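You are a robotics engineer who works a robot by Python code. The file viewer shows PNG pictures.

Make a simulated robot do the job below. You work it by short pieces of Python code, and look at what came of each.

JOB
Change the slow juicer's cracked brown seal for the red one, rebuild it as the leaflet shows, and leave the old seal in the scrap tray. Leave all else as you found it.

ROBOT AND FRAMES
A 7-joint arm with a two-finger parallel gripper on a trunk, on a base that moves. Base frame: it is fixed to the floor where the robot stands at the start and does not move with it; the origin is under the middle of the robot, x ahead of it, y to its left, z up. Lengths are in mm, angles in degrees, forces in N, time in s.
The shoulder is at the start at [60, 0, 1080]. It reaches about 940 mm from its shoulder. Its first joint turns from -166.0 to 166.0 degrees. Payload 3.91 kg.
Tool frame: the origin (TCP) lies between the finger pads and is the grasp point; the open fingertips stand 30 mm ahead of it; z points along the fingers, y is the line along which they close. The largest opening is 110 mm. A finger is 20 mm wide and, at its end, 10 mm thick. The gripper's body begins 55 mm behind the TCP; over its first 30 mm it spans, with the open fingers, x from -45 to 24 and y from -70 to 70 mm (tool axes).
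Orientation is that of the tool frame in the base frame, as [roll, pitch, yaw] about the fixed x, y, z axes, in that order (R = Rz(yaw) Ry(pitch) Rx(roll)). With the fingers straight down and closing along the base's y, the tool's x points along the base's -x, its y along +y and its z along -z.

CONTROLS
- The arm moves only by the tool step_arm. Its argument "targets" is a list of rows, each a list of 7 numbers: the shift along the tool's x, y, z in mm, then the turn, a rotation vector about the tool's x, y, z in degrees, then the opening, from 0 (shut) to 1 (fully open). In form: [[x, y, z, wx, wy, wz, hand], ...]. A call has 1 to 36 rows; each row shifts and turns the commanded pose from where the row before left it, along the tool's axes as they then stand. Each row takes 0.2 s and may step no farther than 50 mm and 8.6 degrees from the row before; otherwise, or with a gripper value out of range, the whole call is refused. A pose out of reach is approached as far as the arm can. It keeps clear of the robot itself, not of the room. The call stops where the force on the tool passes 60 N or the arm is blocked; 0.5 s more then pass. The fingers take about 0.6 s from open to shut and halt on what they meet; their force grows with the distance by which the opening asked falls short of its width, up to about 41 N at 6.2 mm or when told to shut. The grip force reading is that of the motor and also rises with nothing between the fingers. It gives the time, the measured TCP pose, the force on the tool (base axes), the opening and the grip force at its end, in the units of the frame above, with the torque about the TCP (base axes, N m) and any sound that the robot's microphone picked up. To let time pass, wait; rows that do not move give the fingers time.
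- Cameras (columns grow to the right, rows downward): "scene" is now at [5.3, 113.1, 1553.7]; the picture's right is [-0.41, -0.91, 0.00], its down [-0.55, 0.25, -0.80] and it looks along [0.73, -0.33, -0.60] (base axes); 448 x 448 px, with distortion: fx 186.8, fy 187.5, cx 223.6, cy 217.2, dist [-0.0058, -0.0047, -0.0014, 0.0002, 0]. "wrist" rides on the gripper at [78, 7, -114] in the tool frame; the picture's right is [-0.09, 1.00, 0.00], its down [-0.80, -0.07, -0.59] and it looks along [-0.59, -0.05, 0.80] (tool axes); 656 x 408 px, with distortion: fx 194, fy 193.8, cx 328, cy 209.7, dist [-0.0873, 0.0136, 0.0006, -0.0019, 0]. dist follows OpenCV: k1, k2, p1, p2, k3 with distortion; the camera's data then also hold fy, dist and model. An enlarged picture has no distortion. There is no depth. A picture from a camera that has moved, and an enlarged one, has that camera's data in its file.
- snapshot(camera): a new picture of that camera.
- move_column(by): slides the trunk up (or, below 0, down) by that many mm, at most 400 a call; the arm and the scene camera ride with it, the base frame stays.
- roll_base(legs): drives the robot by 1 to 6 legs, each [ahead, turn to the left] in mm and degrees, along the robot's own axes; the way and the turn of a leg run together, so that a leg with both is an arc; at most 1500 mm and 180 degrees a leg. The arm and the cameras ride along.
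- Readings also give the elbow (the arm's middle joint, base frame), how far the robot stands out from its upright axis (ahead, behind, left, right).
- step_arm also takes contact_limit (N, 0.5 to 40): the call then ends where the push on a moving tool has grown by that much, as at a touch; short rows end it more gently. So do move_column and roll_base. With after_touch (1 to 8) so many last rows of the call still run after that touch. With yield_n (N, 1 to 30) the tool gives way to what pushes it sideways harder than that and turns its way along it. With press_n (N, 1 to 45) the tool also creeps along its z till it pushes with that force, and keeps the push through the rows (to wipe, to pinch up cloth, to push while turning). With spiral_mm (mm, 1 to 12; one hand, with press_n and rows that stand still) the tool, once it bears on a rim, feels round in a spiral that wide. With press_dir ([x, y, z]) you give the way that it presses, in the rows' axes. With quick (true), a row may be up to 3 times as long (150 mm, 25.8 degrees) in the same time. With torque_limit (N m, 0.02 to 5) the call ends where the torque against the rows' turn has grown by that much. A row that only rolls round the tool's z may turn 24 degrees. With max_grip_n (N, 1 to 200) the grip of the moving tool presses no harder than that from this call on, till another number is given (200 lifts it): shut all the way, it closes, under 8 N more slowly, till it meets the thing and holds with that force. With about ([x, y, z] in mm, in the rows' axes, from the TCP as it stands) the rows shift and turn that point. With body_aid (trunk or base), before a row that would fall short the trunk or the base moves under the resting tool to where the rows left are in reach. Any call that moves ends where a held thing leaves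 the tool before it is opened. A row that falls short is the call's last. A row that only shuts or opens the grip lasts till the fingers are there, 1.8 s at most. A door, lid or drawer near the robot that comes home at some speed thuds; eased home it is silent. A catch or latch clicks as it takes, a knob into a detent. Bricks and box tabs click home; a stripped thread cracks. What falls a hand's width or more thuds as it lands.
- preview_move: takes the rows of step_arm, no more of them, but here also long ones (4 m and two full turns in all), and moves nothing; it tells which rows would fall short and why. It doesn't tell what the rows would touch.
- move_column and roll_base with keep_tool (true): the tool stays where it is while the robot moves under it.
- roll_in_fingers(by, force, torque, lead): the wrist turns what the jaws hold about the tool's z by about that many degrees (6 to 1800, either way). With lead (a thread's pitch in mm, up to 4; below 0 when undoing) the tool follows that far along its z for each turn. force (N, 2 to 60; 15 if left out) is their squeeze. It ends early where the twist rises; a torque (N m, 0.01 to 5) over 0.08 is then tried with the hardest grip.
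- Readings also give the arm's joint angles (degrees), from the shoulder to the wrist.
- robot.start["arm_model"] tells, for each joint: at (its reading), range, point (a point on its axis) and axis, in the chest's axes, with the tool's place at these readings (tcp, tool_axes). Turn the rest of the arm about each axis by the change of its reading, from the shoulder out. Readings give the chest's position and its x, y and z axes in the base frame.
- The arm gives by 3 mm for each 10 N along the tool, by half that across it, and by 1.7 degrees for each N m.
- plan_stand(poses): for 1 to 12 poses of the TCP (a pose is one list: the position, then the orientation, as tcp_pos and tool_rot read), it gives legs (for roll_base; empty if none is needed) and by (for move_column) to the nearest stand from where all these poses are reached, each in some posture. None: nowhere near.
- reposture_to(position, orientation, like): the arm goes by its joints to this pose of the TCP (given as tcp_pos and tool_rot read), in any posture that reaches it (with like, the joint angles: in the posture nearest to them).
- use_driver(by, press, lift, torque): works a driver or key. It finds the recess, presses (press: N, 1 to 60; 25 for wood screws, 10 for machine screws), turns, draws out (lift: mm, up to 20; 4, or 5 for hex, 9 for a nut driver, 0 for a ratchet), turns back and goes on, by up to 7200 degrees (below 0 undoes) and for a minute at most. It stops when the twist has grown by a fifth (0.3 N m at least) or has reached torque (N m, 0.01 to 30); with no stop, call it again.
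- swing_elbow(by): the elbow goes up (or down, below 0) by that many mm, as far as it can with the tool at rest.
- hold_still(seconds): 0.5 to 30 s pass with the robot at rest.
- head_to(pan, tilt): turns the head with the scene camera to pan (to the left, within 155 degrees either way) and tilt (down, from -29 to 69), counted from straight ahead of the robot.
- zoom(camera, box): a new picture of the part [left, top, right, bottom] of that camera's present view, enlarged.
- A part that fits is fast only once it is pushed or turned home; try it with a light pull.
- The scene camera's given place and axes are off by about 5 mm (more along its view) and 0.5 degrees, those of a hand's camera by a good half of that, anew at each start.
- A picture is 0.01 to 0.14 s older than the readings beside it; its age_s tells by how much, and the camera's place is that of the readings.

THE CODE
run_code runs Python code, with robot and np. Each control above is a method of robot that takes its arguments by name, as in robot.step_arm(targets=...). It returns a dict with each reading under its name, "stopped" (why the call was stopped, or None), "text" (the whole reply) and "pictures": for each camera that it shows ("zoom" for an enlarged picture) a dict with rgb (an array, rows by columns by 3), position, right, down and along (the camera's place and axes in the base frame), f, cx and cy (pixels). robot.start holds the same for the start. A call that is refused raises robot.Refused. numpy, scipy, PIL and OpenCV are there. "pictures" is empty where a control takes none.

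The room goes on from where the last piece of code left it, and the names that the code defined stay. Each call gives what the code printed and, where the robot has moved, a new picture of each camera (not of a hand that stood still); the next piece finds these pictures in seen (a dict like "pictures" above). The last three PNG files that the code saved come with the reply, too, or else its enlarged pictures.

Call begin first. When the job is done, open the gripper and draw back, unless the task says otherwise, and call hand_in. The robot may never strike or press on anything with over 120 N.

Request:
begin()

```text
The code runs in /workdir/runs/start0.
time_s: 0.0
tcp_pos: [340.5, -217.9, 1170.2]
tool_rot: [180.0, 0.0, -179.9]
force: [0.2, -0.6, -0.2]
wrist_torque: [0.01, 0.01, -0.01]
finger_gap: 109.9
finger_force: 0.1
joint angles: [-18.4, -6.2, -52.3, 113.9, -5.2, 70.0, -32.0]
elbow: [52.3, -31.8, 1458.0]
trunk travel left (down, up): [-525.0, 85.0]
robot x, y, heading: [2.8, -1.5, -0.0]
stands out: [394.0, 250.0, 258.0, 288.0]
chest position: [-0.1, 1.2, 1080.2]
chest axes: [[1.0, 0.0, 0.0], [0.0, 1.0, 0.0], [0.0, 0.0, 1.0]]
head pan, tilt: [-24.3, 37.0]
at 0 s; pictures: scene, wrist
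```

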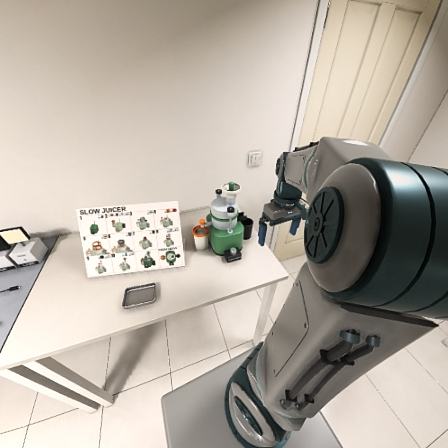

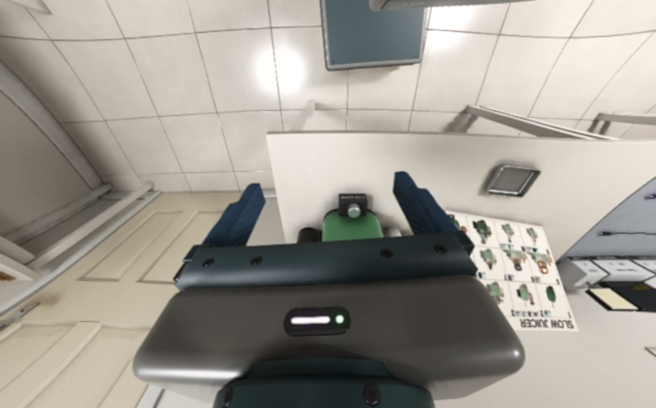

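```python
from PIL import Image
import cv2, json
def save(p,name):
    Image.fromarray(p['rgb'] if isinstance(p,dict) else p).save(name)
print(robot.start.keys())
print(robot.start['arm_model'])
r=robot.zoom(camera='scene',box=[70,180,190,300]); save(r['pictures']['zoom'],'z1.png')
print({k:v for k,v in r['pictures']['zoom'].items() if k!='rgb'}, r['pictures']['zoom']['rgb'].shape)
r=robot.zoom(camera='scene',box=[180,175,270,265]); save(r['pictures']['zoom'],'z2.png')
```

```text
dict_keys(['stopped', 'text', 'time_s', 'tcp_pos', 'tool_rot', 'force', 'wrist_torque', 'finger_gap', 'finger_force', 'joint angles', 'elbow', 'trunk travel left (down, up)', 'robot x, y, heading', 'stands out', 'chest position', 'chest axes', 'head pan, tilt', 'pictures', 'arm_model'])
{'at': [-18.38, -6.2, -52.3, 113.92, -5.21, 69.95, -31.97], 'range': [[-164.0, 164.0], [-84.0, 118.0], [-147.0, 147.0], [2.0, 147.0], [-164.0, 164.0], [-115.0, 115.0], [-172.0, 172.0]], 'point': [[60.0, 0.0, -159.9], [60.0, 0.0, 0.1], [48.3, -3.9, 113.4], [52.3, -34.1, 380.3], [150.7, -99.5, 377.3], [340.4, -217.9, 295.7], [340.4, -217.9, 225.7]], 'axis': [[0.0, 0.0, -1.0], [-0.3153, 0.949, 0.0], [-0.1025, -0.0341, 0.9942], [0.5537, 0.8283, 0.0854], [0.797, -0.4973, -0.3428], [0.5294, 0.8484, 0.0001], [0.0, 0.0001, -1.0]], 'slides': [False, False, False, False, False, False, False], 'tcp': [340.4, -217.9, 90.7], 'tool_axes': [[-1.0, 0.0, 0.0], [0.0, 1.0, 0.0001], [0.0, 0.0001, -1.0]]}
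{'position': array([   5.3,  113.1, 1553.7]), 'right': array([-0.4108, -0.9117,  0.    ]), 'down': array([-0.5485,  0.2471, -0.7988]), 'along': array([ 0.7283, -0.3281, -0.6016]), 'f': 687.5, 'cx': 571.5, 'cy': 138.3, 'age_s': 0.021} (448, 448, 3)
at 0 s; pictures: z1.png, z2.png
```

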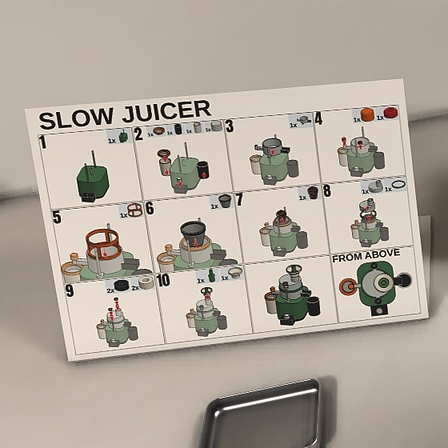

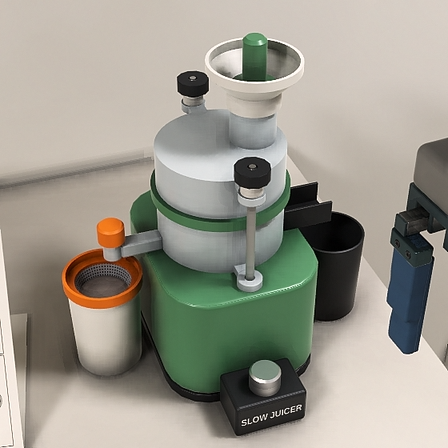

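```python
ims=[]
def zz(cam,box):
    r=robot.zoom(camera=cam,box=box); return r['pictures']['zoom']
for name,boxes in [('a.png',[[76,205,116,245],[104,202,144,242],[128,200,168,240],[146,198,186,238]]),('b.png',[[78,222,118,262],[104,220,144,260],[128,218,168,258],[146,216,186,256]]),('c.png',[[80,240,120,280],[104,238,144,278],[128,236,168,276],[150,233,190,273]])]:
    L=[zz('scene',b)['rgb'] for b in boxes]
    save(np.vstack([np.hstack(L[:2]),np.hstack(L[2:])]),name)
```

```text
at 0 s; pictures: a.png, b.png, c.png
```

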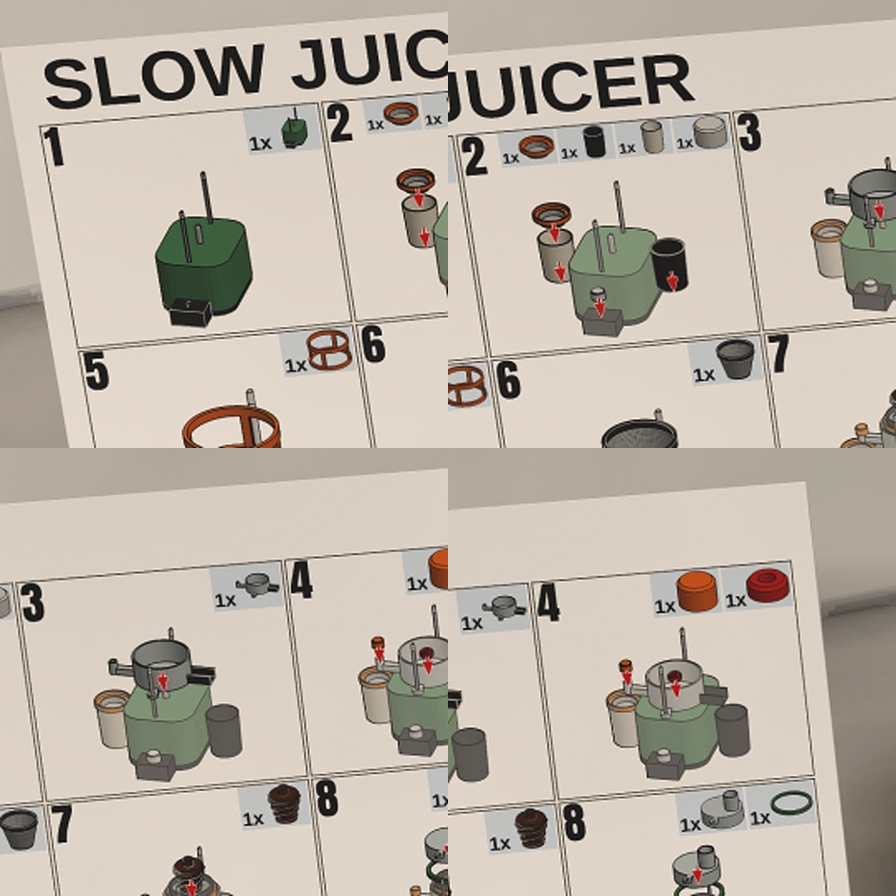

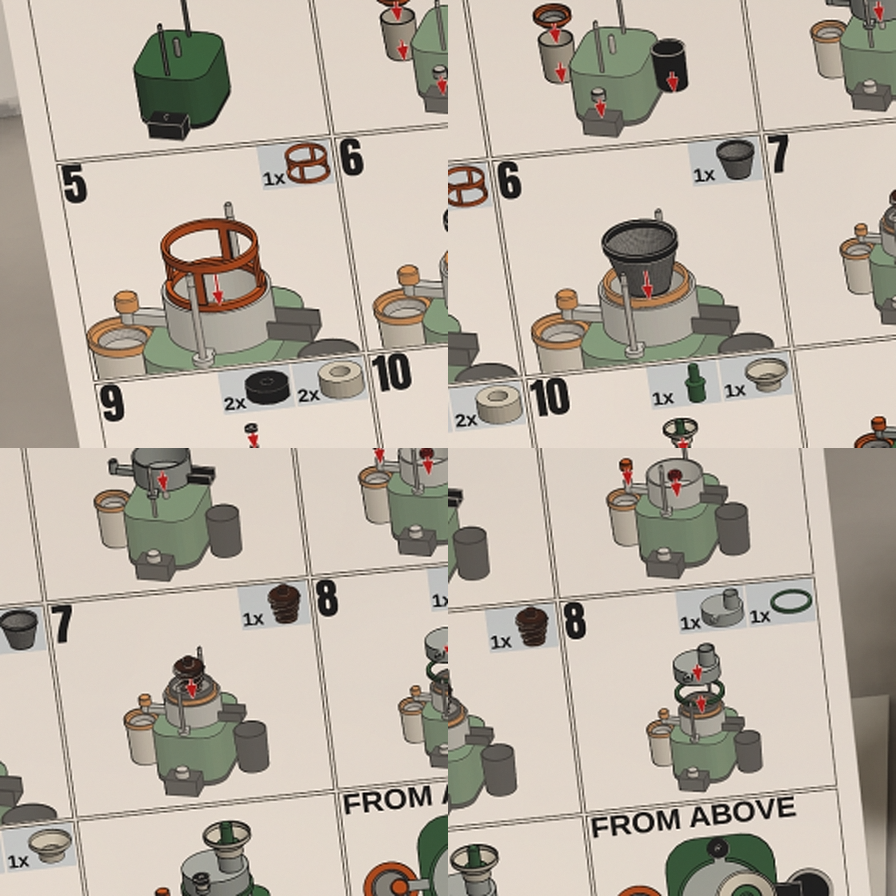

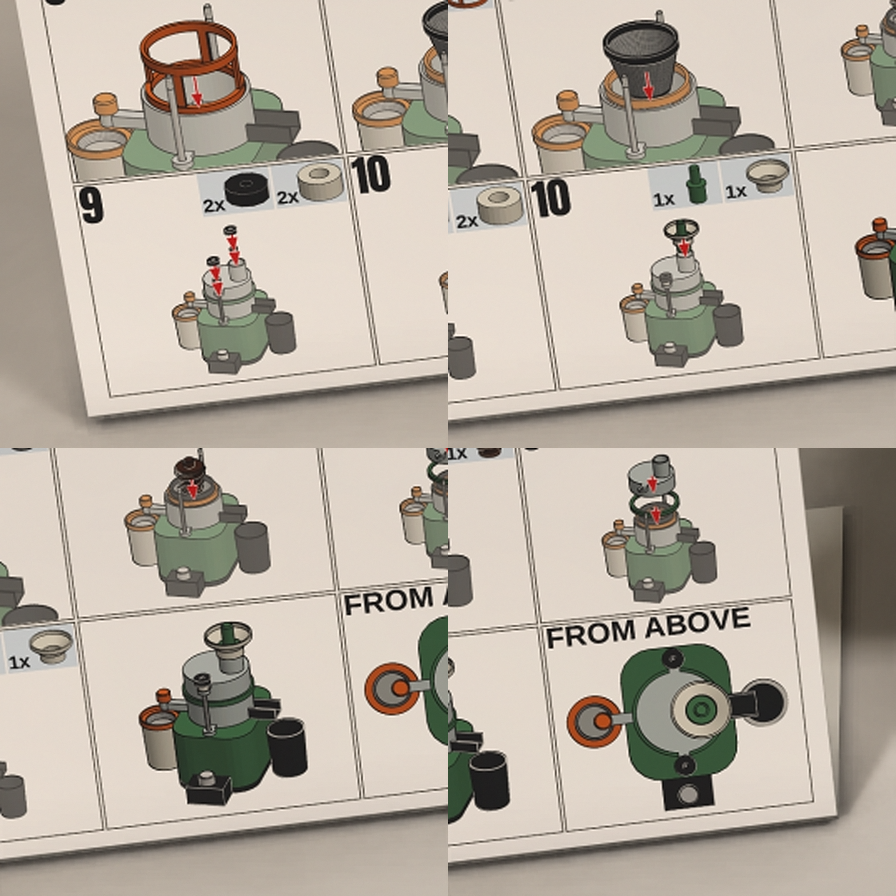

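```python
import time,datetime
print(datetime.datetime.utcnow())
save(zz('scene',[0,150,300,450]),'a.png')
save(zz('scene',[100,250,190,340]),'b.png')
save(zz('wrist',[260,100,600,340]),'c.png')
print({k:v for k,v in robot.start['pictures']['wrist'].items() if k!='rgb'})
```

```text
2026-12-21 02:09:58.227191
Traceback (most recent call last):
  File "code3", line 4, in <module>
    save(zz('scene',[0,150,300,450]),'a.png')
         ~~^^^^^^^^^^^^^^^^^^^^^^^^^
  File "code2", line 4, in zz
    r=robot.zoom(camera=cam,box=box); return r['pictures']['zoom']
Refused: 450 is not a number from 0 to 448
at 0 s; pictures: none, as the robot has not moved
```

```python
save(zz('scene',[0,148,300,448]),'a.png')
save(zz('scene',[100,250,190,340]),'b.png')
save(zz('wrist',[260,100,600,340]),'c.png')
print({k:v for k,v in robot.start['pictures']['wrist'].items() if k!='rgb'})
```

```text
{'position': array([ 261.5, -212. , 1285.5]), 'right': array([0.0877, 0.9961, 0.0012]), 'down': array([ 0.8013, -0.0713,  0.5941]), 'along': array([ 0.5919, -0.0512, -0.8044]), 'f': 194.0, 'cx': 328.0, 'cy': 209.7, 'fy': 193.8, 'dist': array([-0.0873,  0.0136,  0.0006, -0.0019,  0.    ]), 'model': 'radial', 'age_s': 0.042}
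at 0 s; pictures: a.png, b.png, c.png
```

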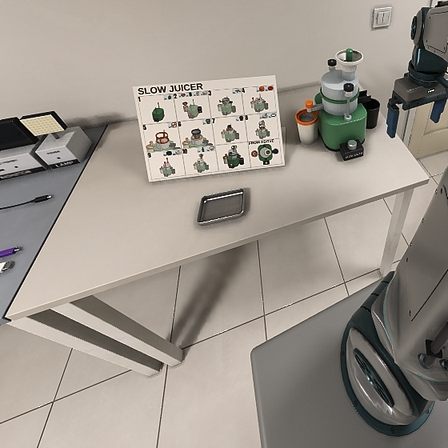

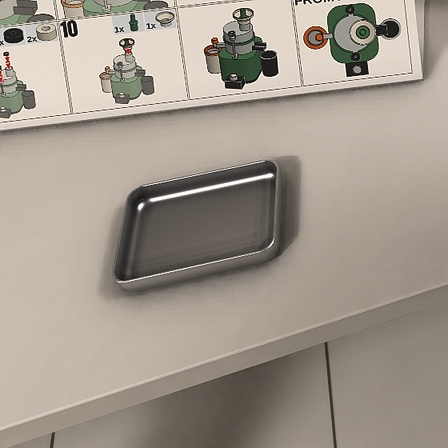

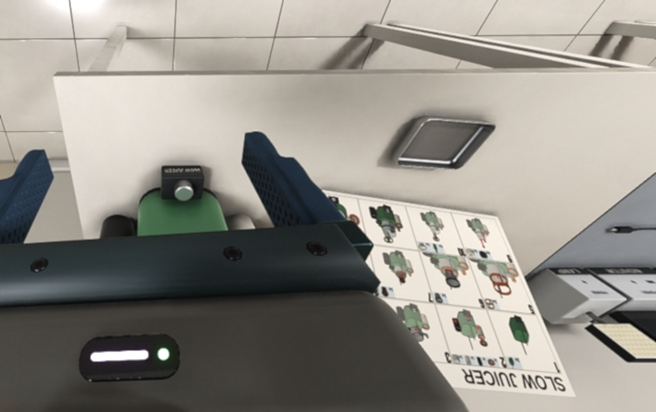

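```python
from scipy.spatial.transform import Rotation as Rot
np.set_printoptions(precision=1,suppress=True,linewidth=160)
def ray(p,u,v):
    if 'dist' in p and p['dist'] is not None:
        K=np.array([[p['f'],0,p['cx']],[0,p.get('fy',p['f']),p['cy']],[0,0,1.]])
        xy=cv2.undistortPointsIter(np.array([[[u,v]]],float),K,np.array(p['dist'],float),None,None,(3,100,1e-9))[0,0]
    else:
        xy=np.array([(u-p['cx'])/p['f'],(v-p['cy'])/p.get('fy',p['f'])])
    d=xy[0]*np.array(p['right'])+xy[1]*np.array(p['down'])+np.array(p['along'])
    return np.array(p['position'],float),d/np.linalg.norm(d)
def proj(p,X):
    X=np.atleast_2d(np.array(X,float))-np.array(p['position'])
    c=np.stack([X@np.array(p['right']),X@np.array(p['down']),X@np.array(p['along'])],1)
    K=np.array([[p['f'],0,p['cx']],[0,p.get('fy',p['f']),p['cy']],[0,0,1.]])
    d=np.array(p['dist'],float) if 'dist' in p else np.zeros(5)
    return cv2.projectPoints(c,np.zeros(3),np.zeros(3),K,d)[0][:,0]
def onz(p,u,v,z):
    o,d=ray(p,u,v); return o+d*(z-o[2])/d[2]
def tri(*obs):
    A=np.zeros((3,3));b=np.zeros(3);R=[]
    for p,u,v in obs:
        o,d=ray(p,u,v);M=np.eye(3)-np.outer(d,d);A+=M;b+=M@o;R.append((o,M))
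    X=np.linalg.solve(A,b)
    return X,[round(float(np.linalg.norm(M@(X-o))),1) for o,M in R]
S0=robot.start['pictures']['scene'];W0=robot.start['pictures']['wrist']
za=zz('scene',[0,148,300,448]); zc=zz('wrist',[260,100,600,340]); zb=zz('scene',[100,250,190,340]); z2=zz('scene',[180,175,270,265])
print('table corner',tri((za,430,178),(zc,54,73)))
print('knob',tri((z2,265,371),(zc,183,190)))
print('tray',tri((zb,275,161),(zc,398,165)),tri((zb,115,283),(zc,494,124)))
for pan,tilt,n in [(40,35,'a.png'),(-80,35,'b.png'),(0,40,'c.png')]:
    r=robot.head_to(pan=pan,tilt=tilt); p=robot.snapshot(camera='scene')['pictures']['scene']; save(p,n)
```

```text
table corner (array([ 355.6, -360.3,  845.8]), [6.5, 6.5])
knob (array([ 539.8, -175.6,  911.9]), [3.4, 3.4])
tray (array([542.7, 187.1, 875.5]), [6.7, 6.7]) (array([487.2, 313.9, 866.9]), [4.0, 4.0])
at 6 s; pictures: scene, wrist, a.png, b.png, c.png
```

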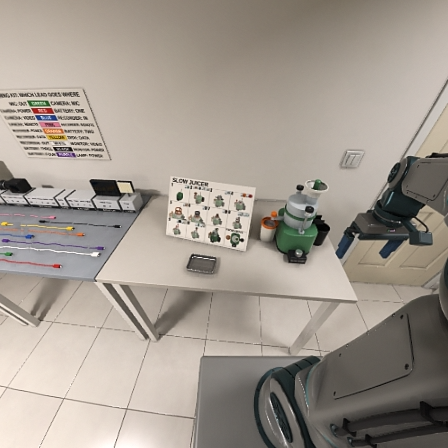

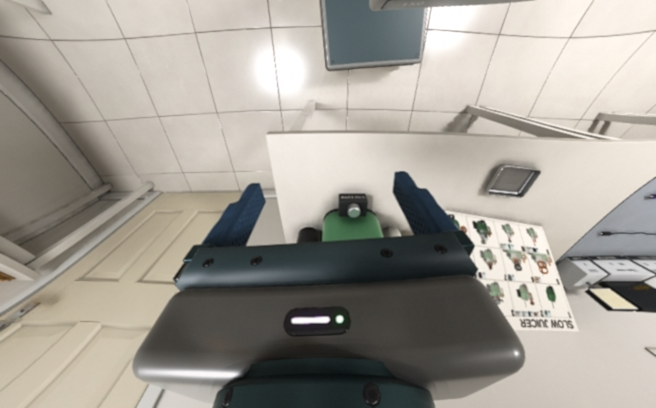

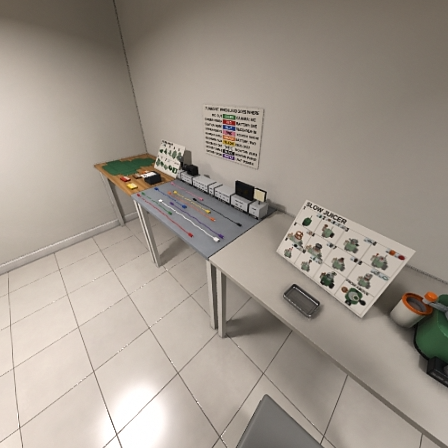

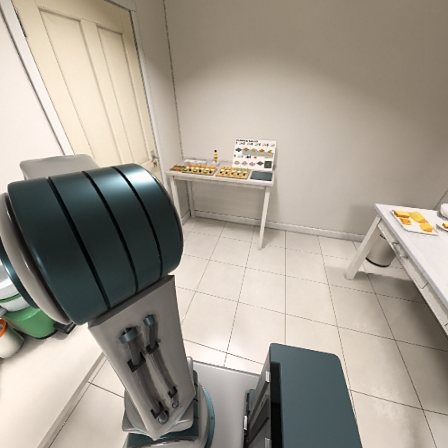

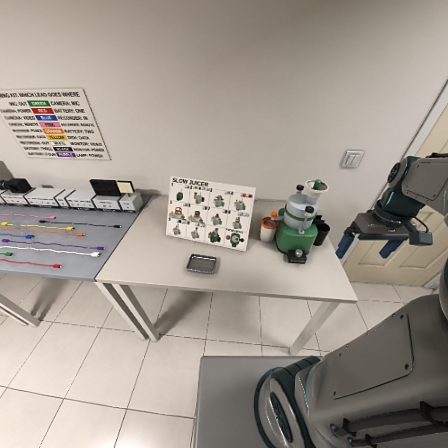

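```python
ST={}
def upd(r):
    for k,v in r.items():
        if k not in('pictures','text'): ST[k]=v
    return r
def rd():
    return upd(robot.hold_still(seconds=0.5))
def Rm(rpy): return Rot.from_euler('xyz',rpy,degrees=True).as_matrix()
def rpy(R): return Rot.from_matrix(R).as_euler('xyz',degrees=True)
def pose(): return np.array(ST['tcp_pos'],float),Rm(ST['tool_rot'])
RD=np.array([[-1.,0,0],[0,1,0],[0,0,-1]])
def Rz(a): return Rot.from_euler('z',a,degrees=True).as_matrix()
def Ry(a): return Rot.from_euler('y',a,degrees=True).as_matrix()
def Rx(a): return Rot.from_euler('x',a,degrees=True).as_matrix()
def down(yaw=0,tilt=0): # yaw about base z; tilt>0: fingers lean forward (away from the camera side)
    return Rz(yaw)@Ry(-tilt)@RD
HAND=[1.0]
def mkrows(p0,R0,p1,R1,hand,step=40,astep=7.5,n=None):
    dv=Rot.from_matrix(R0.T@R1).as_rotvec(degrees=True)
    if n is None: n=int(max(1,np.ceil(np.linalg.norm(p1-p0)/step),np.ceil(np.linalg.norm(dv)/astep)))
    rows=[];R=R0.copy()
    for i in range(n):
        d=R.T@((p1-p0)/n); rows.append([*map(float,d),*map(float,dv/n),float(hand)])
        R=R@Rot.from_rotvec(dv/n,degrees=True).as_matrix()
    return rows
def show(r=None):
    s=ST
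    print('tcp',s['tcp_pos'],'rot',s['tool_rot'],'F',s['force'],'T',s['wrist_torque'],'gap',s['finger_gap'],'gf',s['finger_force'],'stop',s.get('stopped'), 'snd',(r or {}).get('sound'))
def step(rows,**kw):
    r=upd(robot.step_arm(targets=rows,**kw)); return r
def goto(p=None,R=None,hand=None,step_=40,astep=7.5,verbose=True,**kw):
    p0,R0=pose()
    p=p0 if p is None else np.array(p,float); R=R0 if R is None else R
    if hand is not None: HAND[0]=hand
    rows=mkrows(p0,R0,p,R,HAND[0],step_,astep)
    for i in range(0,len(rows),36):
        r=step(rows[i:i+36],**kw)
        if r['stopped']: break
    if verbose: show(r)
    return r
def snap(c='wrist'): return robot.snapshot(camera=c)['pictures'][c]
r=upd(robot.head_to(pan=-15,tilt=42))
sA=zz('scene',[190,130,310,250]); save(sA,'a.png')
r=upd(robot.move_column(by=80)); print(r['text'])
sB=zz('scene',[190,140,310,260]); save(sB,'b.png')
```

```text
time_s: 8.8
tcp_pos: [340.7, -218.2, 1250.9]
tool_rot: [180.0, 0.0, -179.9]
force: [-0.2, 0.4, -0.9]
wrist_torque: [0.0, -0.01, -0.02]
finger_gap: 109.9
finger_force: 0.0
joint angles: [-18.3, -6.4, -52.0, 113.7, -5.3, 70.3, -31.8]
elbow: [53.1, -34.7, 1538.4]
trunk travel left (down, up): [-605.0, 5.0]
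robot x, y, heading: [2.8, -1.5, -0.0]
stands out: [394.0, 250.0, 258.0, 288.0]
chest position: [-0.1, 0.2, 1157.0]
chest axes: [[1.0, 0.0, 0.0001], [0.0, 1.0, 0.0], [-0.0001, 0.0, 1.0]]
head pan, tilt: [-14.9, 41.9]
at 9 s; pictures: scene, wrist, a.png, b.png
```

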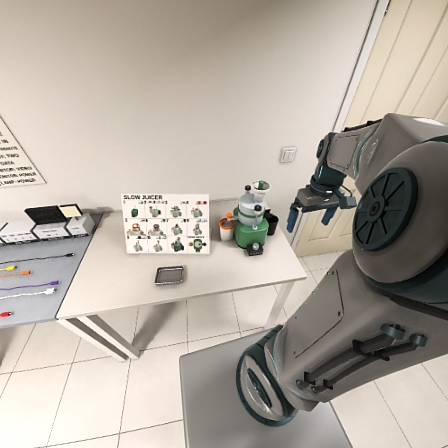

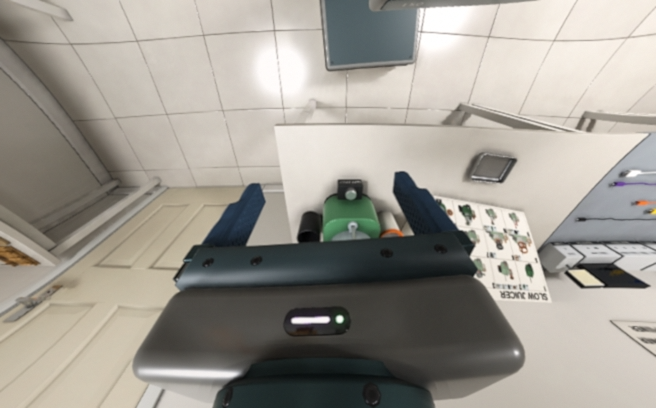

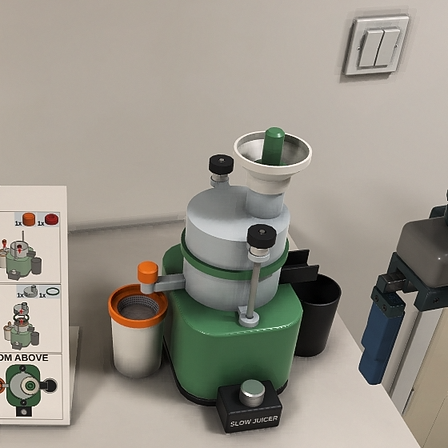

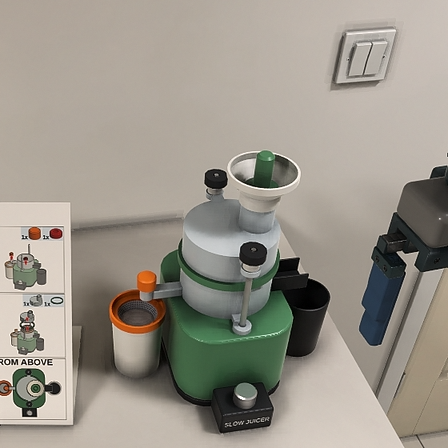

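```python
r=goto([380,-200,1330],down(0,35))
wA=snap(); 
wAz=zz('wrist',[230,60,430,260]); save(wAz,'a.png')
```

```text
tcp [379.8, -199.1, 1330.2] rot [-179.8, 35.0, 179.9] F [0.2, 0.3, 0.2] T [-0.02, 0.05, -0.03] gap 109.9 gf 0.0 stop None snd None
at 10 s; pictures: scene, wrist, a.png
```

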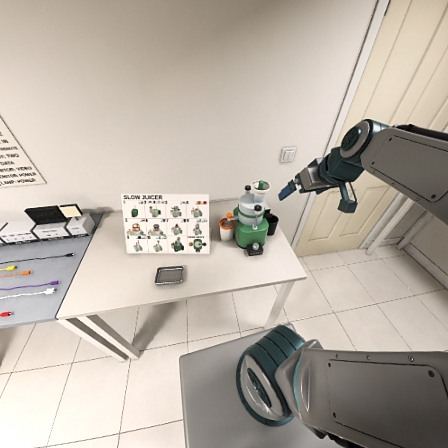

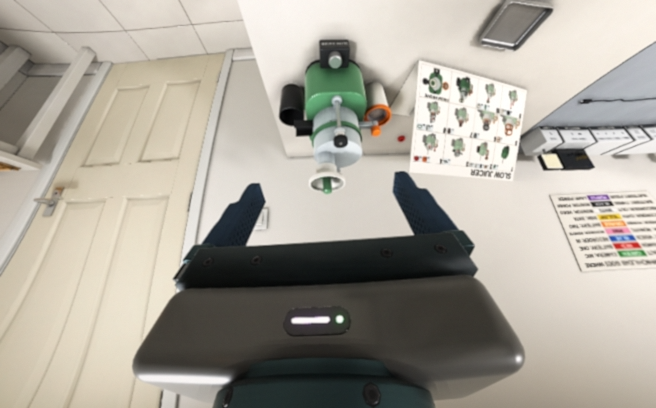

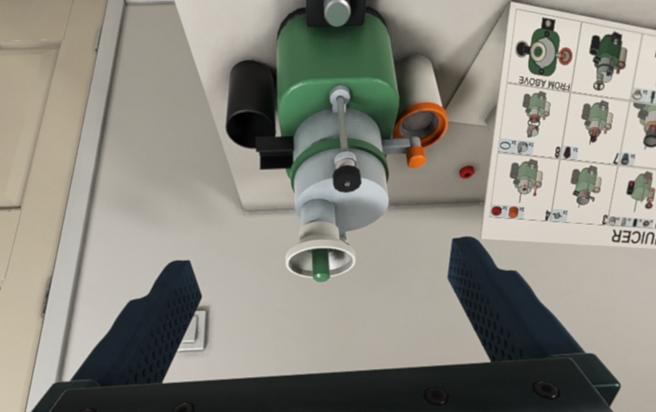

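```python
print('pusher top',tri((sB,265,154),(wAz,321,278)))
print('front nut',tri((sB,254,249),(wAz,347,183)))
print('orange cap',tri((sB,146,277),(wAz,417,163)))
print('knob',tri((sB,245,391),(wAz,337,14)))
print('seal',onz(wAz,466,173,860))
save(zz('wrist',[290,70,410,200]),'a.png')
```

```text
pusher top (array([ 649.5, -212.8, 1199.5]), [2.1, 2.1])
front nut (array([ 574.3, -176.5, 1125.7]), [3.7, 3.7])
orange cap (array([ 667.8,  -76.2, 1029.6]), [5.8, 5.8])
knob (array([ 541.3, -174.6,  916.3]), [6.9, 6.9])
seal [929.9  91.8 860. ]
at 10 s; pictures: a.png
```

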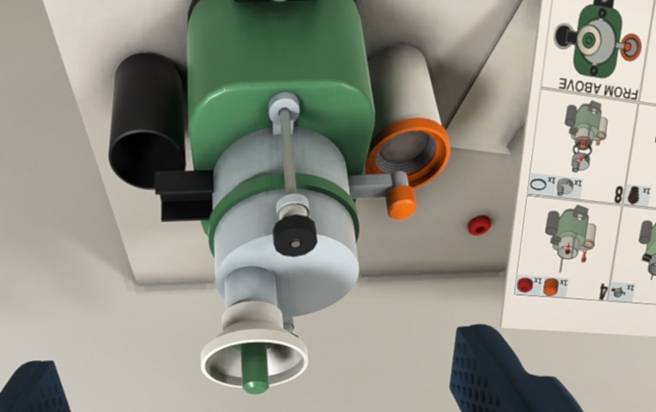

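```python
import pickle
def wz(X,half=40,cam='wrist',name=None):
    """zoom centred on 3D point X"""
    r=robot.snapshot(camera=cam); upd({k:v for k,v in r.items() if k in('tcp_pos','tool_rot')}); p=r['pictures'][cam]
    u,v=proj(p,X)[0]; H,W=p['rgb'].shape[:2]
    hx=half*W/H; hy=half
    u=min(max(u,hx),W-hx); v=min(max(v,hy),H-hy)
    z=zz(cam,[float(u-hx),float(v-hy),float(u+hx),float(v+hy)])
    z['tcp']=pose()[0]; z['R']=pose()[1]; z['cam']=cam
    if name: save(z,name)
    return z
print(onz(S0,87,277,855),onz(S0,185,265,855))
LC=np.array([700,200,960.])
CAL=[]
def lookpose(campos,target,roll=0,off=15):
    # tool pose so that target is 'off' degrees from tool z (towards the picture's middle)
    d=np.array(target,float)-np.array(campos,float); d/=np.linalg.norm(d)
    yaw=np.degrees(np.arctan2(d[1],d[0])); el=np.degrees(np.arccos(-d[2]))
    R=down(yaw,el-off)
    R=Rot.from_rotvec(d*roll,degrees=True).as_matrix()@R
    return np.array(campos)-R@np.array([78,7,-114.]),R
for cp,roll in [([380,100,1300],0),([380,200,1250],35),([420,330,1250],0),([420,200,1300],-40)]:
    p,R=lookpose(cp,LC,roll); print(p)
    goto(p,R); rd(); CAL.append(wz(LC,70))
save(np.vstack([np.hstack([c['rgb'] for c in CAL[:2]]),np.hstack([c['rgb'] for c in CAL[2:4]])]),'a.png')
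print(ST['joint angles'])
```

```text
[700.2 457.2 855. ] [589.1  46.9 855. ]
[ 500.6  130.3 1239.4]
tcp [500.9, 129.2, 1238.6] rot [179.8, 29.7, -162.4] F [0.1, 0.1, -1.1] T [-0.01, -0.01, 0.05] gap 109.9 gf 0.1 stop None snd None
[ 499.1  168.  1187.3]
tcp [498.7, 171.0, 1186.9] rot [152.0, 24.2, 142.4] F [0.0, 0.7, 0.7] T [0.0, 0.0, 0.0] gap 109.9 gf 0.1 stop None snd None
[ 531.7  270.4 1194.2]
tcp [531.2, 270.1, 1195.4] rot [-179.8, 31.6, 155.2] F [0.1, -0.3, 0.1] T [0.02, 0.01, 0.0] gap 109.9 gf 0.1 stop None snd None
[ 533.4  224.1 1224.6]
tcp [532.8, 223.5, 1223.8] rot [-154.5, 15.5, -139.8] F [0.0, 0.2, -0.4] T [0.01, 0.03, -0.01] gap 109.9 gf 0.1 stop None snd None
[-33.2, 13.6, 1.5, 101.8, -31.9, 51.1, 15.3]
at 20 s; pictures: scene, wrist, a.png
```

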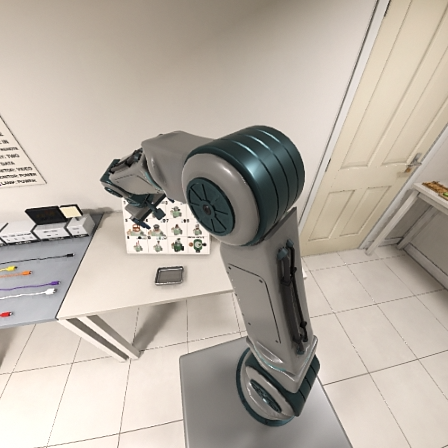

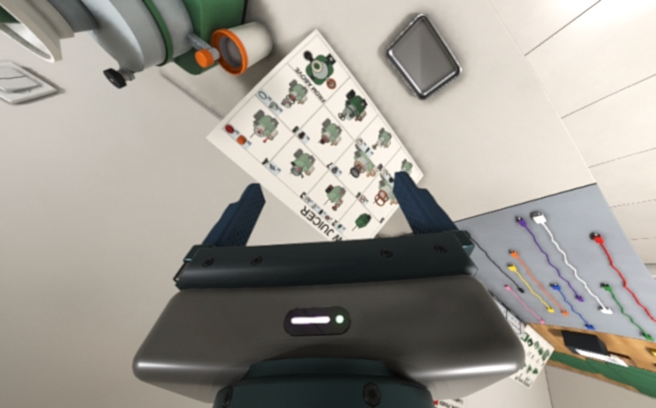

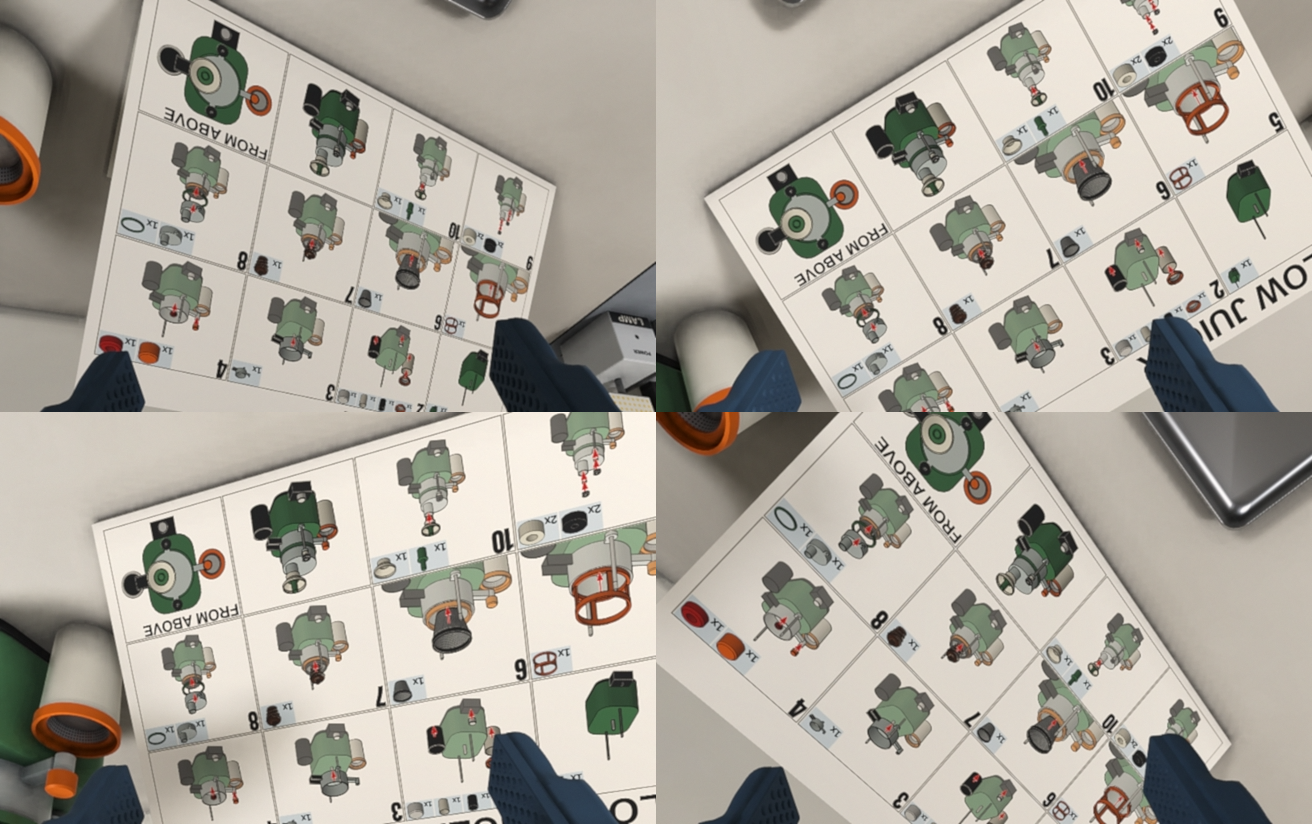

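```python
LC=np.array([680,240,940.])
for cp,roll,off in [([470,230,1300],-80,15),([520,240,1350],-20,0),([420,260,1200],0,25),([470,240,1300],45,10),([470,230,1300],85,15),([330,260,1330],0,10),([480,230,1220],10,5)]:
    p,R=lookpose(cp,LC,roll,off)
    r=goto(p,R); rd(); CAL.append(wz(LC,70))
    if r['stopped']: break
for c in CAL:
    print(c['R'].T@(c['position']-c['tcp']), Rot.from_matrix(c['R'].T@np.stack([c['right'],c['down'],c['along']],1)).as_rotvec(degrees=True).round(2).tolist())
save(np.rot90(CAL[-1]['rgb'],2).copy(),'a.png')
print(ST['joint angles'])
```

```text
tcp [548.1, 276.7, 1194.3] rot [-150.1, -8.1, -103.4] F [-0.5, 0.4, 0.3] T [-0.02, -0.01, -0.01] gap 109.9 gf 0.0 stop None snd None
tcp [630.1, 260.8, 1271.7] rot [-172.5, 20.1, -158.6] F [-0.4, -0.1, -1.2] T [0.03, -0.05, 0.02] gap 109.9 gf 0.0 stop None snd None
tcp [532.8, 242.2, 1119.8] rot [-180.0, 20.2, 175.5] F [-0.4, -0.4, -0.2] T [0.0, 0.02, -0.01] gap 109.9 gf 0.1 stop None snd None
tcp [564.6, 196.4, 1208.8] rot [158.6, 11.4, 134.6] F [0.0, -0.3, 0.1] T [-0.02, 0.04, 0.01] gap 109.9 gf 0.0 stop None snd None
tcp [535.4, 187.3, 1185.8] rot [149.4, -10.5, 104.5] F [1.3, -0.3, 0.5] T [-0.01, -0.03, 0.02] gap 109.9 gf 0.1 stop None snd None
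tcp [455.6, 246.3, 1274.9] rot [180.0, 32.1, 176.8] F [0.9, 0.2, 0.2] T [0.0, 0.0, 0.0] gap 109.9 gf 0.0 stop None snd None
tcp [603.6, 215.5, 1160.2] rot [173.9, 29.5, 171.7] F [0.0, -0.5, 0.6] T [0.01, 0.01, 0.0] gap 109.9 gf 0.2 stop None snd None
[  77.7    9.5 -113.8] [-27.46, -30.05, 91.48]
[  78.2    6.8 -115.6] [-27.5, -30.15, 91.58]
[  78.4    7.3 -116.4] [-27.52, -30.15, 91.51]
[  76.6    8.6 -113.3] [-27.69, -30.1, 91.38]
[  77.5    9.  -116.8] [-27.53, -30.26, 91.44]
[  77.2    7.6 -114.6] [-27.67, -30.19, 91.47]
[  77.7    9.8 -114.8] [-27.41, -30.32, 91.69]
[  80.     6.3 -114.5] [-27.67, -29.9, 91.5]
[  78.9    8.5 -114.2] [-27.7, -30.11, 91.51]
[  79.5    6.7 -115.6] [-27.46, -30.12, 91.6]
[  77.5    7.8 -115.2] [-27.59, -29.97, 91.5]
[-27.6, 21.6, -2.9, 101.9, -19.2, 29.4, 46.3]
at 36 s; pictures: scene, wrist, a.png
```

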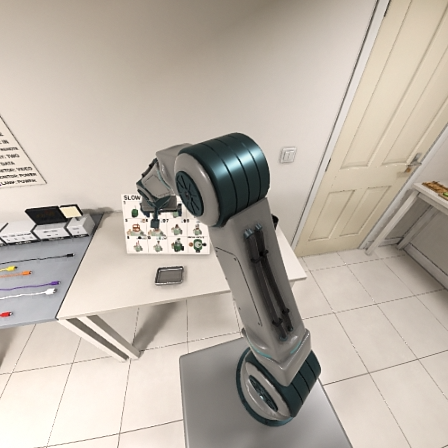

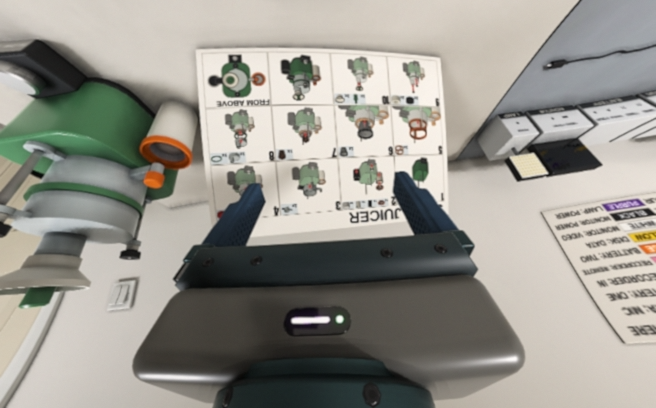

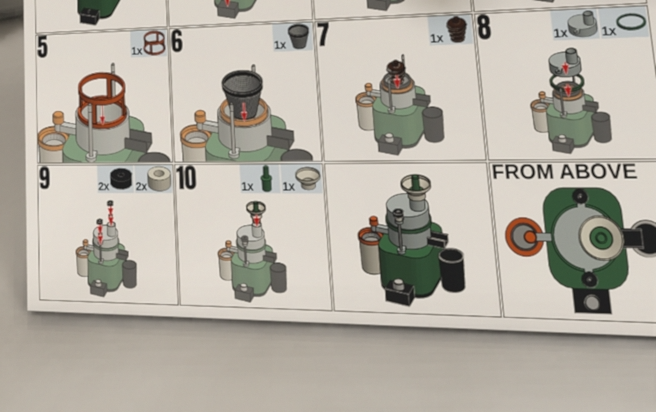

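```python
L=[np.rot90(zz('wrist',b)['rgb'],2) for b in ([370,100,450,160],[325,100,395,160],[270,100,340,160],[200,100,280,160])]
save(np.vstack([np.hstack(L[:2]),np.hstack(L[2:4])]),'a.png') if all(l.shape==L[0].shape for l in L) else print([l.shape for l in L])
L=[np.rot90(zz('wrist',[x,y,x+80,y+50])['rgb'],2) for x,y in ([370,103],[320,105],[268,108],[200,108])]
save(np.vstack([np.hstack(L[:2]),np.hstack(L[2:4])]),'a.png')
L=[np.rot90(zz('wrist',[x,y,x+80,y+50])['rgb'],2) for x,y in ([372,55],[320,55],[262,53],[198,52])]
save(np.vstack([np.hstack(L[:2]),np.hstack(L[2:4])]),'b.png')
sift=cv2.SIFT_create(contrastThreshold=0.02)
feat=[sift.detectAndCompute(cv2.cvtColor(c['rgb'],cv2.COLOR_RGB2GRAY),None) for c in CAL]
bf=cv2.BFMatcher()
PAIRS=[]
for i in range(len(CAL)):
    for j in range(i+1,len(CAL)):
        m=[a for a,b in bf.knnMatch(feat[i][1],feat[j][1],k=2) if a.distance<0.7*b.distance]
        if len(m)<15: continue
        A=np.array([feat[i][0][a.queryIdx].pt for a in m]);B=np.array([feat[j][0][a.trainIdx].pt for a in m])
        H,inl=cv2.findHomography(A,B,cv2.RANSAC,1.0); inl=inl[:,0]>0
        if inl.sum()>20: PAIRS.append((i,j,A[inl][:80],B[inl][:80]))
print([(i,j,len(A)) for i,j,A,B in PAIRS])
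print({k:v for k,v in CAL[0].items() if k!='rgb'})
```

```text
[(0, 1, 80), (0, 2, 80), (0, 3, 80), (0, 4, 80), (0, 5, 80), (0, 6, 80), (0, 7, 80), (0, 8, 80), (0, 9, 80), (0, 10, 80), (1, 2, 80), (1, 3, 80), (1, 4, 80), (1, 5, 80), (1, 6, 80), (1, 7, 80), (1, 8, 80), (1, 9, 80), (1, 10, 80), (2, 3, 80), (2, 4, 80), (2, 5, 80), (2, 6, 80), (2, 7, 80), (2, 8, 80), (2, 9, 80), (2, 10, 80), (3, 4, 80), (3, 5, 80), (3, 6, 80), (3, 7, 80), (3, 8, 80), (3, 9, 80), (3, 10, 80), (4, 5, 80), (4, 6, 80), (4, 7, 80), (4, 8, 80), (4, 9, 80), (4, 10, 80), (5, 6, 80), (5, 7, 80), (5, 8, 80), (5, 9, 80), (5, 10, 80), (6, 7, 80), (6, 8, 80), (6, 9, 80), (6, 10, 80), (7, 8, 80), (7, 9, 80), (7, 10, 80), (8, 9, 80), (8, 10, 80), (9, 10, 80)]
{'position': array([ 379. ,   99.7, 1298.9]), 'right': array([-0.2,  1. ,  0. ]), 'down': array([0.4, 0.1, 0.9]), 'along': array([ 0.9,  0.2, -0.4]), 'f': 520.9, 'cx': 313.5, 'cy': 423.4, 'age_s': 0.047, 'tcp': array([ 499.9,  128.1, 1238.5]), 'R': array([[-0.8, -0.3,  0.5],
       [-0.3,  1. ,  0.2],
       [-0.5,  0. , -0.9]]), 'cam': 'wrist'}
at 36 s; pictures: a.png, b.png
```

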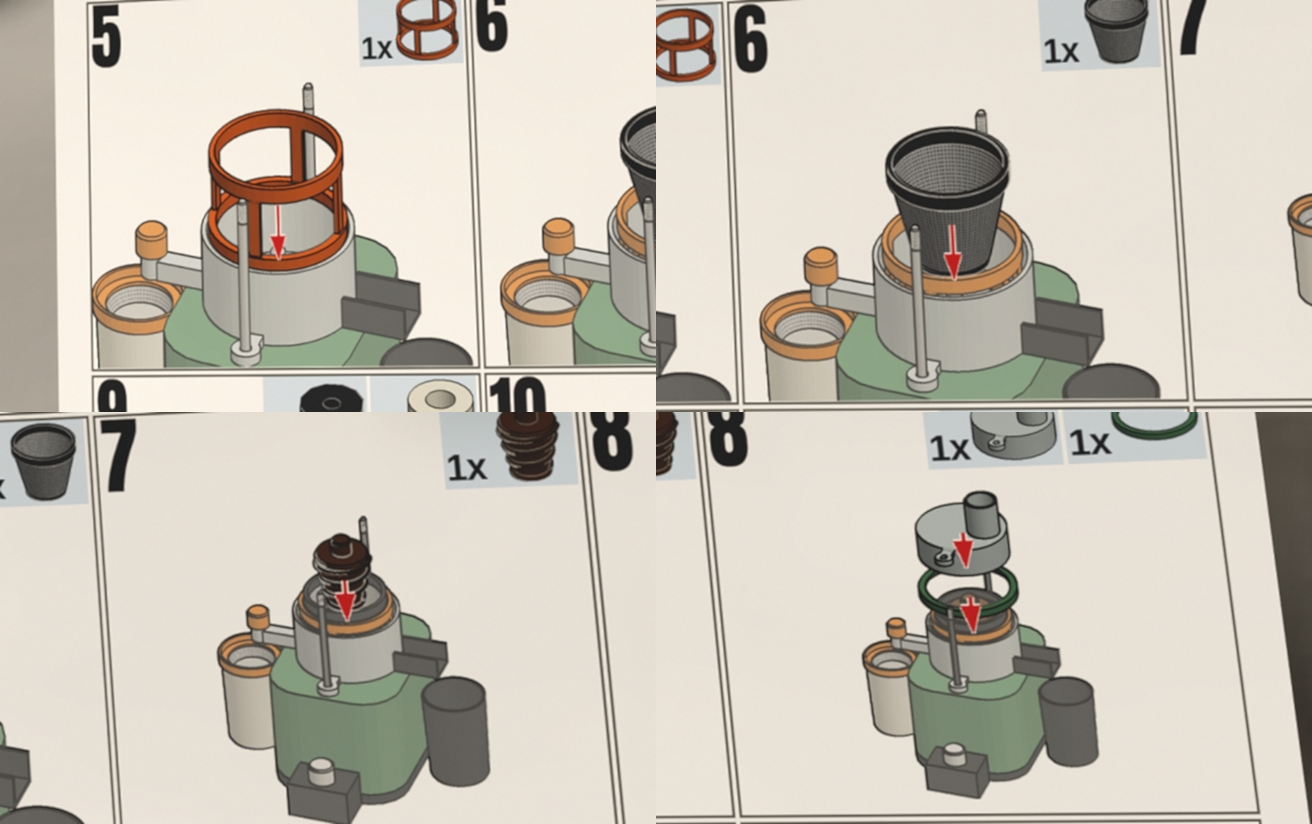

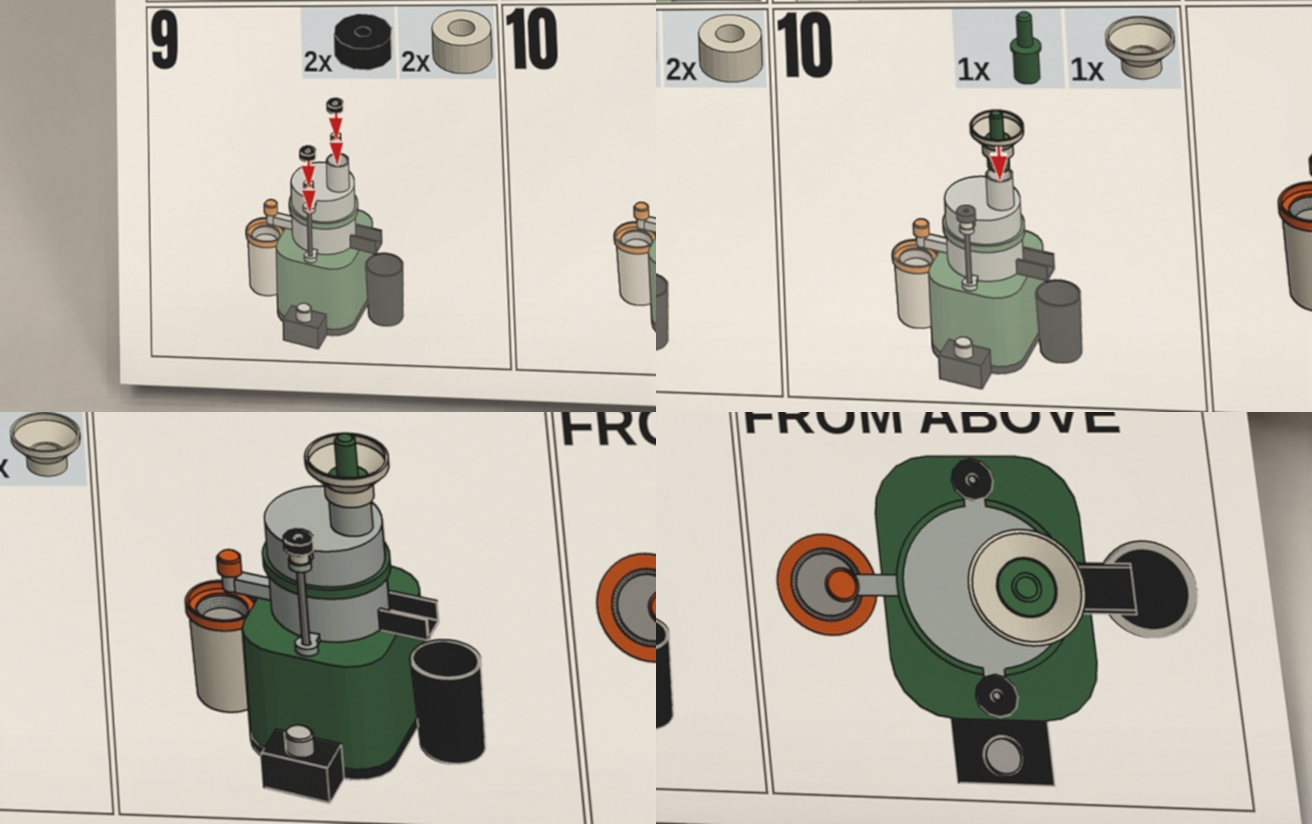

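```python
from scipy.optimize import least_squares
def camR(c): return np.stack([c['right'],c['down'],c['along']],1)
RC0=Rot.from_matrix([c['R'].T@camR(c) for c in CAL]).mean().as_matrix()
TC0=np.mean([c['R'].T@(c['position']-c['tcp']) for c in CAL],0)
print(TC0)
N=len(CAL)
def camposes(x,mode):
    out=[]
    dR=Rot.from_rotvec(x[3:6],degrees=True).as_matrix()
    for k,c in enumerate(CAL):
        if mode=='cam': R=camR(c);t=np.array(c['position'])
        else: R=c['R']@RC0;t=c['tcp']+c['R']@TC0
        t=t+R@x[:3]; R=R@dR
        e=x[9+6*k:15+6*k]
        out.append((Rot.from_rotvec(e[3:],degrees=True).as_matrix()@R,t+e[:3]))
    return out
def res(x,mode,sp=1.0,sr=0.1):
    P=camposes(x,mode); n=np.array([x[6],x[7],1.]); n/=np.linalg.norm(n); d0=n@LC+x[8]
    o=[]
    for i,j,A,B in PAIRS:
        ci,cj=CAL[i],CAL[j]
        d=np.c_[(A[:,0]-ci['cx'])/ci['f'],(A[:,1]-ci['cy'])/ci['f'],np.ones(len(A))]@P[i][0].T
        X=P[i][1]+d*((d0-n@P[i][1])/(d@n))[:,None]
        q=(X-P[j][1])@P[j][0]
        o.append((np.c_[q[:,0]/q[:,2]*cj['f']+cj['cx'],q[:,1]/q[:,2]*cj['f']+cj['cy']]-B).ravel())
    e=x[9:].reshape(-1,6)
    return np.concatenate(o+[(e[:,:3]/sp).ravel(),(e[:,3:]/sr).ravel(),x[:3]/3,x[3:6]/0.4])
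SOL={}
for mode in('cam','tcp'):
    x0=np.zeros(9+6*N);x0[6]=-1
    s=least_squares(res,x0,args=(mode,)); SOL[mode]=s.x
    print(mode,s.x[:9].round(2).tolist(),'rms',np.sqrt(np.mean(s.fun**2)))
    print(s.x[9:].reshape(-1,6).round(2).tolist()); print(s.x[9:].reshape(-1,6).std(0).round(2).tolist())
    print(np.sqrt(np.diag(np.linalg.inv(s.jac.T@s.jac)))[:9].round(2).tolist())
```

```text
[  78.1    8.  -115. ]
cam [0.82, -4.0, -0.49, 0.08, -0.18, 0.19, -1.68, 0.46, -12.84] rms 0.2938831333459236
[[-0.02, -0.11, 0.37, 0.02, -0.01, 0.04], [0.72, 0.75, 0.44, -0.01, -0.03, 0.05], [0.14, 0.07, -0.56, 0.01, -0.03, -0.02], [-0.37, -1.08, 1.12, -0.02, 0.01, -0.04], [1.04, 0.33, -0.71, -0.05, 0.04, -0.03], [-0.73, -0.13, -0.45, -0.04, -0.03, 0.03], [-0.48, -0.38, -0.51, -0.04, -0.01, 0.1], [0.42, -0.55, 0.73, -0.02, -0.03, -0.03], [-0.61, -0.42, -0.27, 0.11, 0.12, -0.03], [0.35, 1.04, 0.22, 0.02, -0.03, 0.02], [-0.46, 0.48, -0.38, 0.04, -0.03, -0.07]]
[0.56, 0.59, 0.58, 0.04, 0.04, 0.05]
[0.53, 1.02, 1.9, 0.06, 0.1, 0.18, 0.01, 0.0, 1.88]
tcp [0.15, -3.52, -0.45, 0.09, -0.19, 0.16, -1.68, 0.46, -13.68] rms 0.2937234248885054
[[0.28, 0.79, -0.34, -0.04, 0.08, 0.07], [0.09, -0.29, 0.57, -0.0, -0.01, -0.03], [-0.59, -0.18, 0.38, -0.04, -0.01, -0.06], [1.01, -0.44, -0.44, -0.04, 0.01, 0.09], [-0.36, 0.16, 0.38, -0.03, 0.0, 0.03], [0.39, -0.36, -0.34, -0.02, -0.1, 0.06], [0.05, 0.21, -0.34, -0.03, 0.01, -0.06], [-0.63, -0.06, -0.15, 0.06, -0.07, 0.05], [0.96, 0.07, 0.18, 0.03, 0.02, -0.09], [-1.17, -0.07, 0.1, 0.02, 0.05, -0.09], [-0.03, 0.17, -0.0, 0.06, 0.01, 0.02]]
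[0.63, 0.33, 0.33, 0.04, 0.05, 0.06]
[0.53, 1.02, 1.9, 0.06, 0.1, 0.18, 0.01, 0.0, 1.87]
at 36 s; pictures: none, as the robot has not moved
```

```python
def rawpose(c):
    R=Rot.from_matrix([camR(c),c['R']@RC0]).mean().as_matrix(); t=(np.array(c['position'])+c['tcp']+c['R']@TC0)/2
    return R,t
def camposes(x,mode):
    out=[]
    dR=Rot.from_rotvec(x[3:6],degrees=True).as_matrix()
    for k,c in enumerate(CAL):
        R,t=RAW[k]
        t=t+R@x[:3]; R=R@dR
        e=x[9+6*k:15+6*k]
        out.append((Rot.from_rotvec(e[3:],degrees=True).as_matrix()@R,t+e[:3]))
    return out
RAW=[rawpose(c) for c in CAL]
s=least_squares(res,SOL['cam'],args=('avg',0.4,0.04)); XM=s.x[:6].copy()
print(s.x[:9].round(2).tolist()); print(s.x[9:].reshape(-1,6).std(0).round(2).tolist())
print(np.sqrt(np.diag(np.linalg.inv(s.jac.T@s.jac)))[:9].round(2).tolist())
def mount():
    return RC0@Rot.from_rotvec(XM[3:],degrees=True).as_matrix(), TC0+RC0@XM[:3]
print(mount()[1])
def fix(c):
    c=dict(c)
    if c.get('fixed'): return c
    R,t=rawpose(c); 
    c['Rt']=R@RC0.T; c['pt']=t-c['Rt']@TC0
    t=t+R@XM[:3]; R=R@Rot.from_rotvec(XM[3:],degrees=True).as_matrix()
    c.update(position=t,right=R[:,0],down=R[:,1],along=R[:,2],fixed=True); return c
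def toolcam(c):
    c=dict(c);R,t=mount(); c.update(position=t,right=R[:,0],down=R[:,1],along=R[:,2]); return c
def draw(c,polys,col=(255,0,0),img=None):
    im=c['rgb'].copy() if img is None else img
    for P in polys:
        uv=proj(c,P)
        if len(uv)==1: cv2.drawMarker(im,tuple(np.round(uv[0]).astype(int).tolist()),col,cv2.MARKER_CROSS,9,1)
        else: cv2.polylines(im,[np.round(uv*16).astype(np.int32)],False,col,1,cv2.LINE_AA,4)
    return im
L=[]
for sgn,b in((-1,[215,170,295,220]),(1,[365,160,445,210])):
    z=toolcam(zz('wrist',b))
    L.append(draw(z,[[[-10,sgn*55,0],[-10,sgn*55,30],[10,sgn*55,30],[10,sgn*55,0]],[[10,sgn*55,30],[10,sgn*65,30]]]))
save(np.hstack(L),'a.png')
```

```text
[0.47, -4.15, 0.5, 0.1, -0.2, 0.2, -1.68, 0.46, -13.89]
[0.22, 0.25, 0.23, 0.03, 0.02, 0.03]
[0.29, 0.55, 1.05, 0.03, 0.06, 0.11, 0.0, 0.0, 0.9]
[  81.1    8.7 -112.1]
at 36 s; pictures: a.png
```

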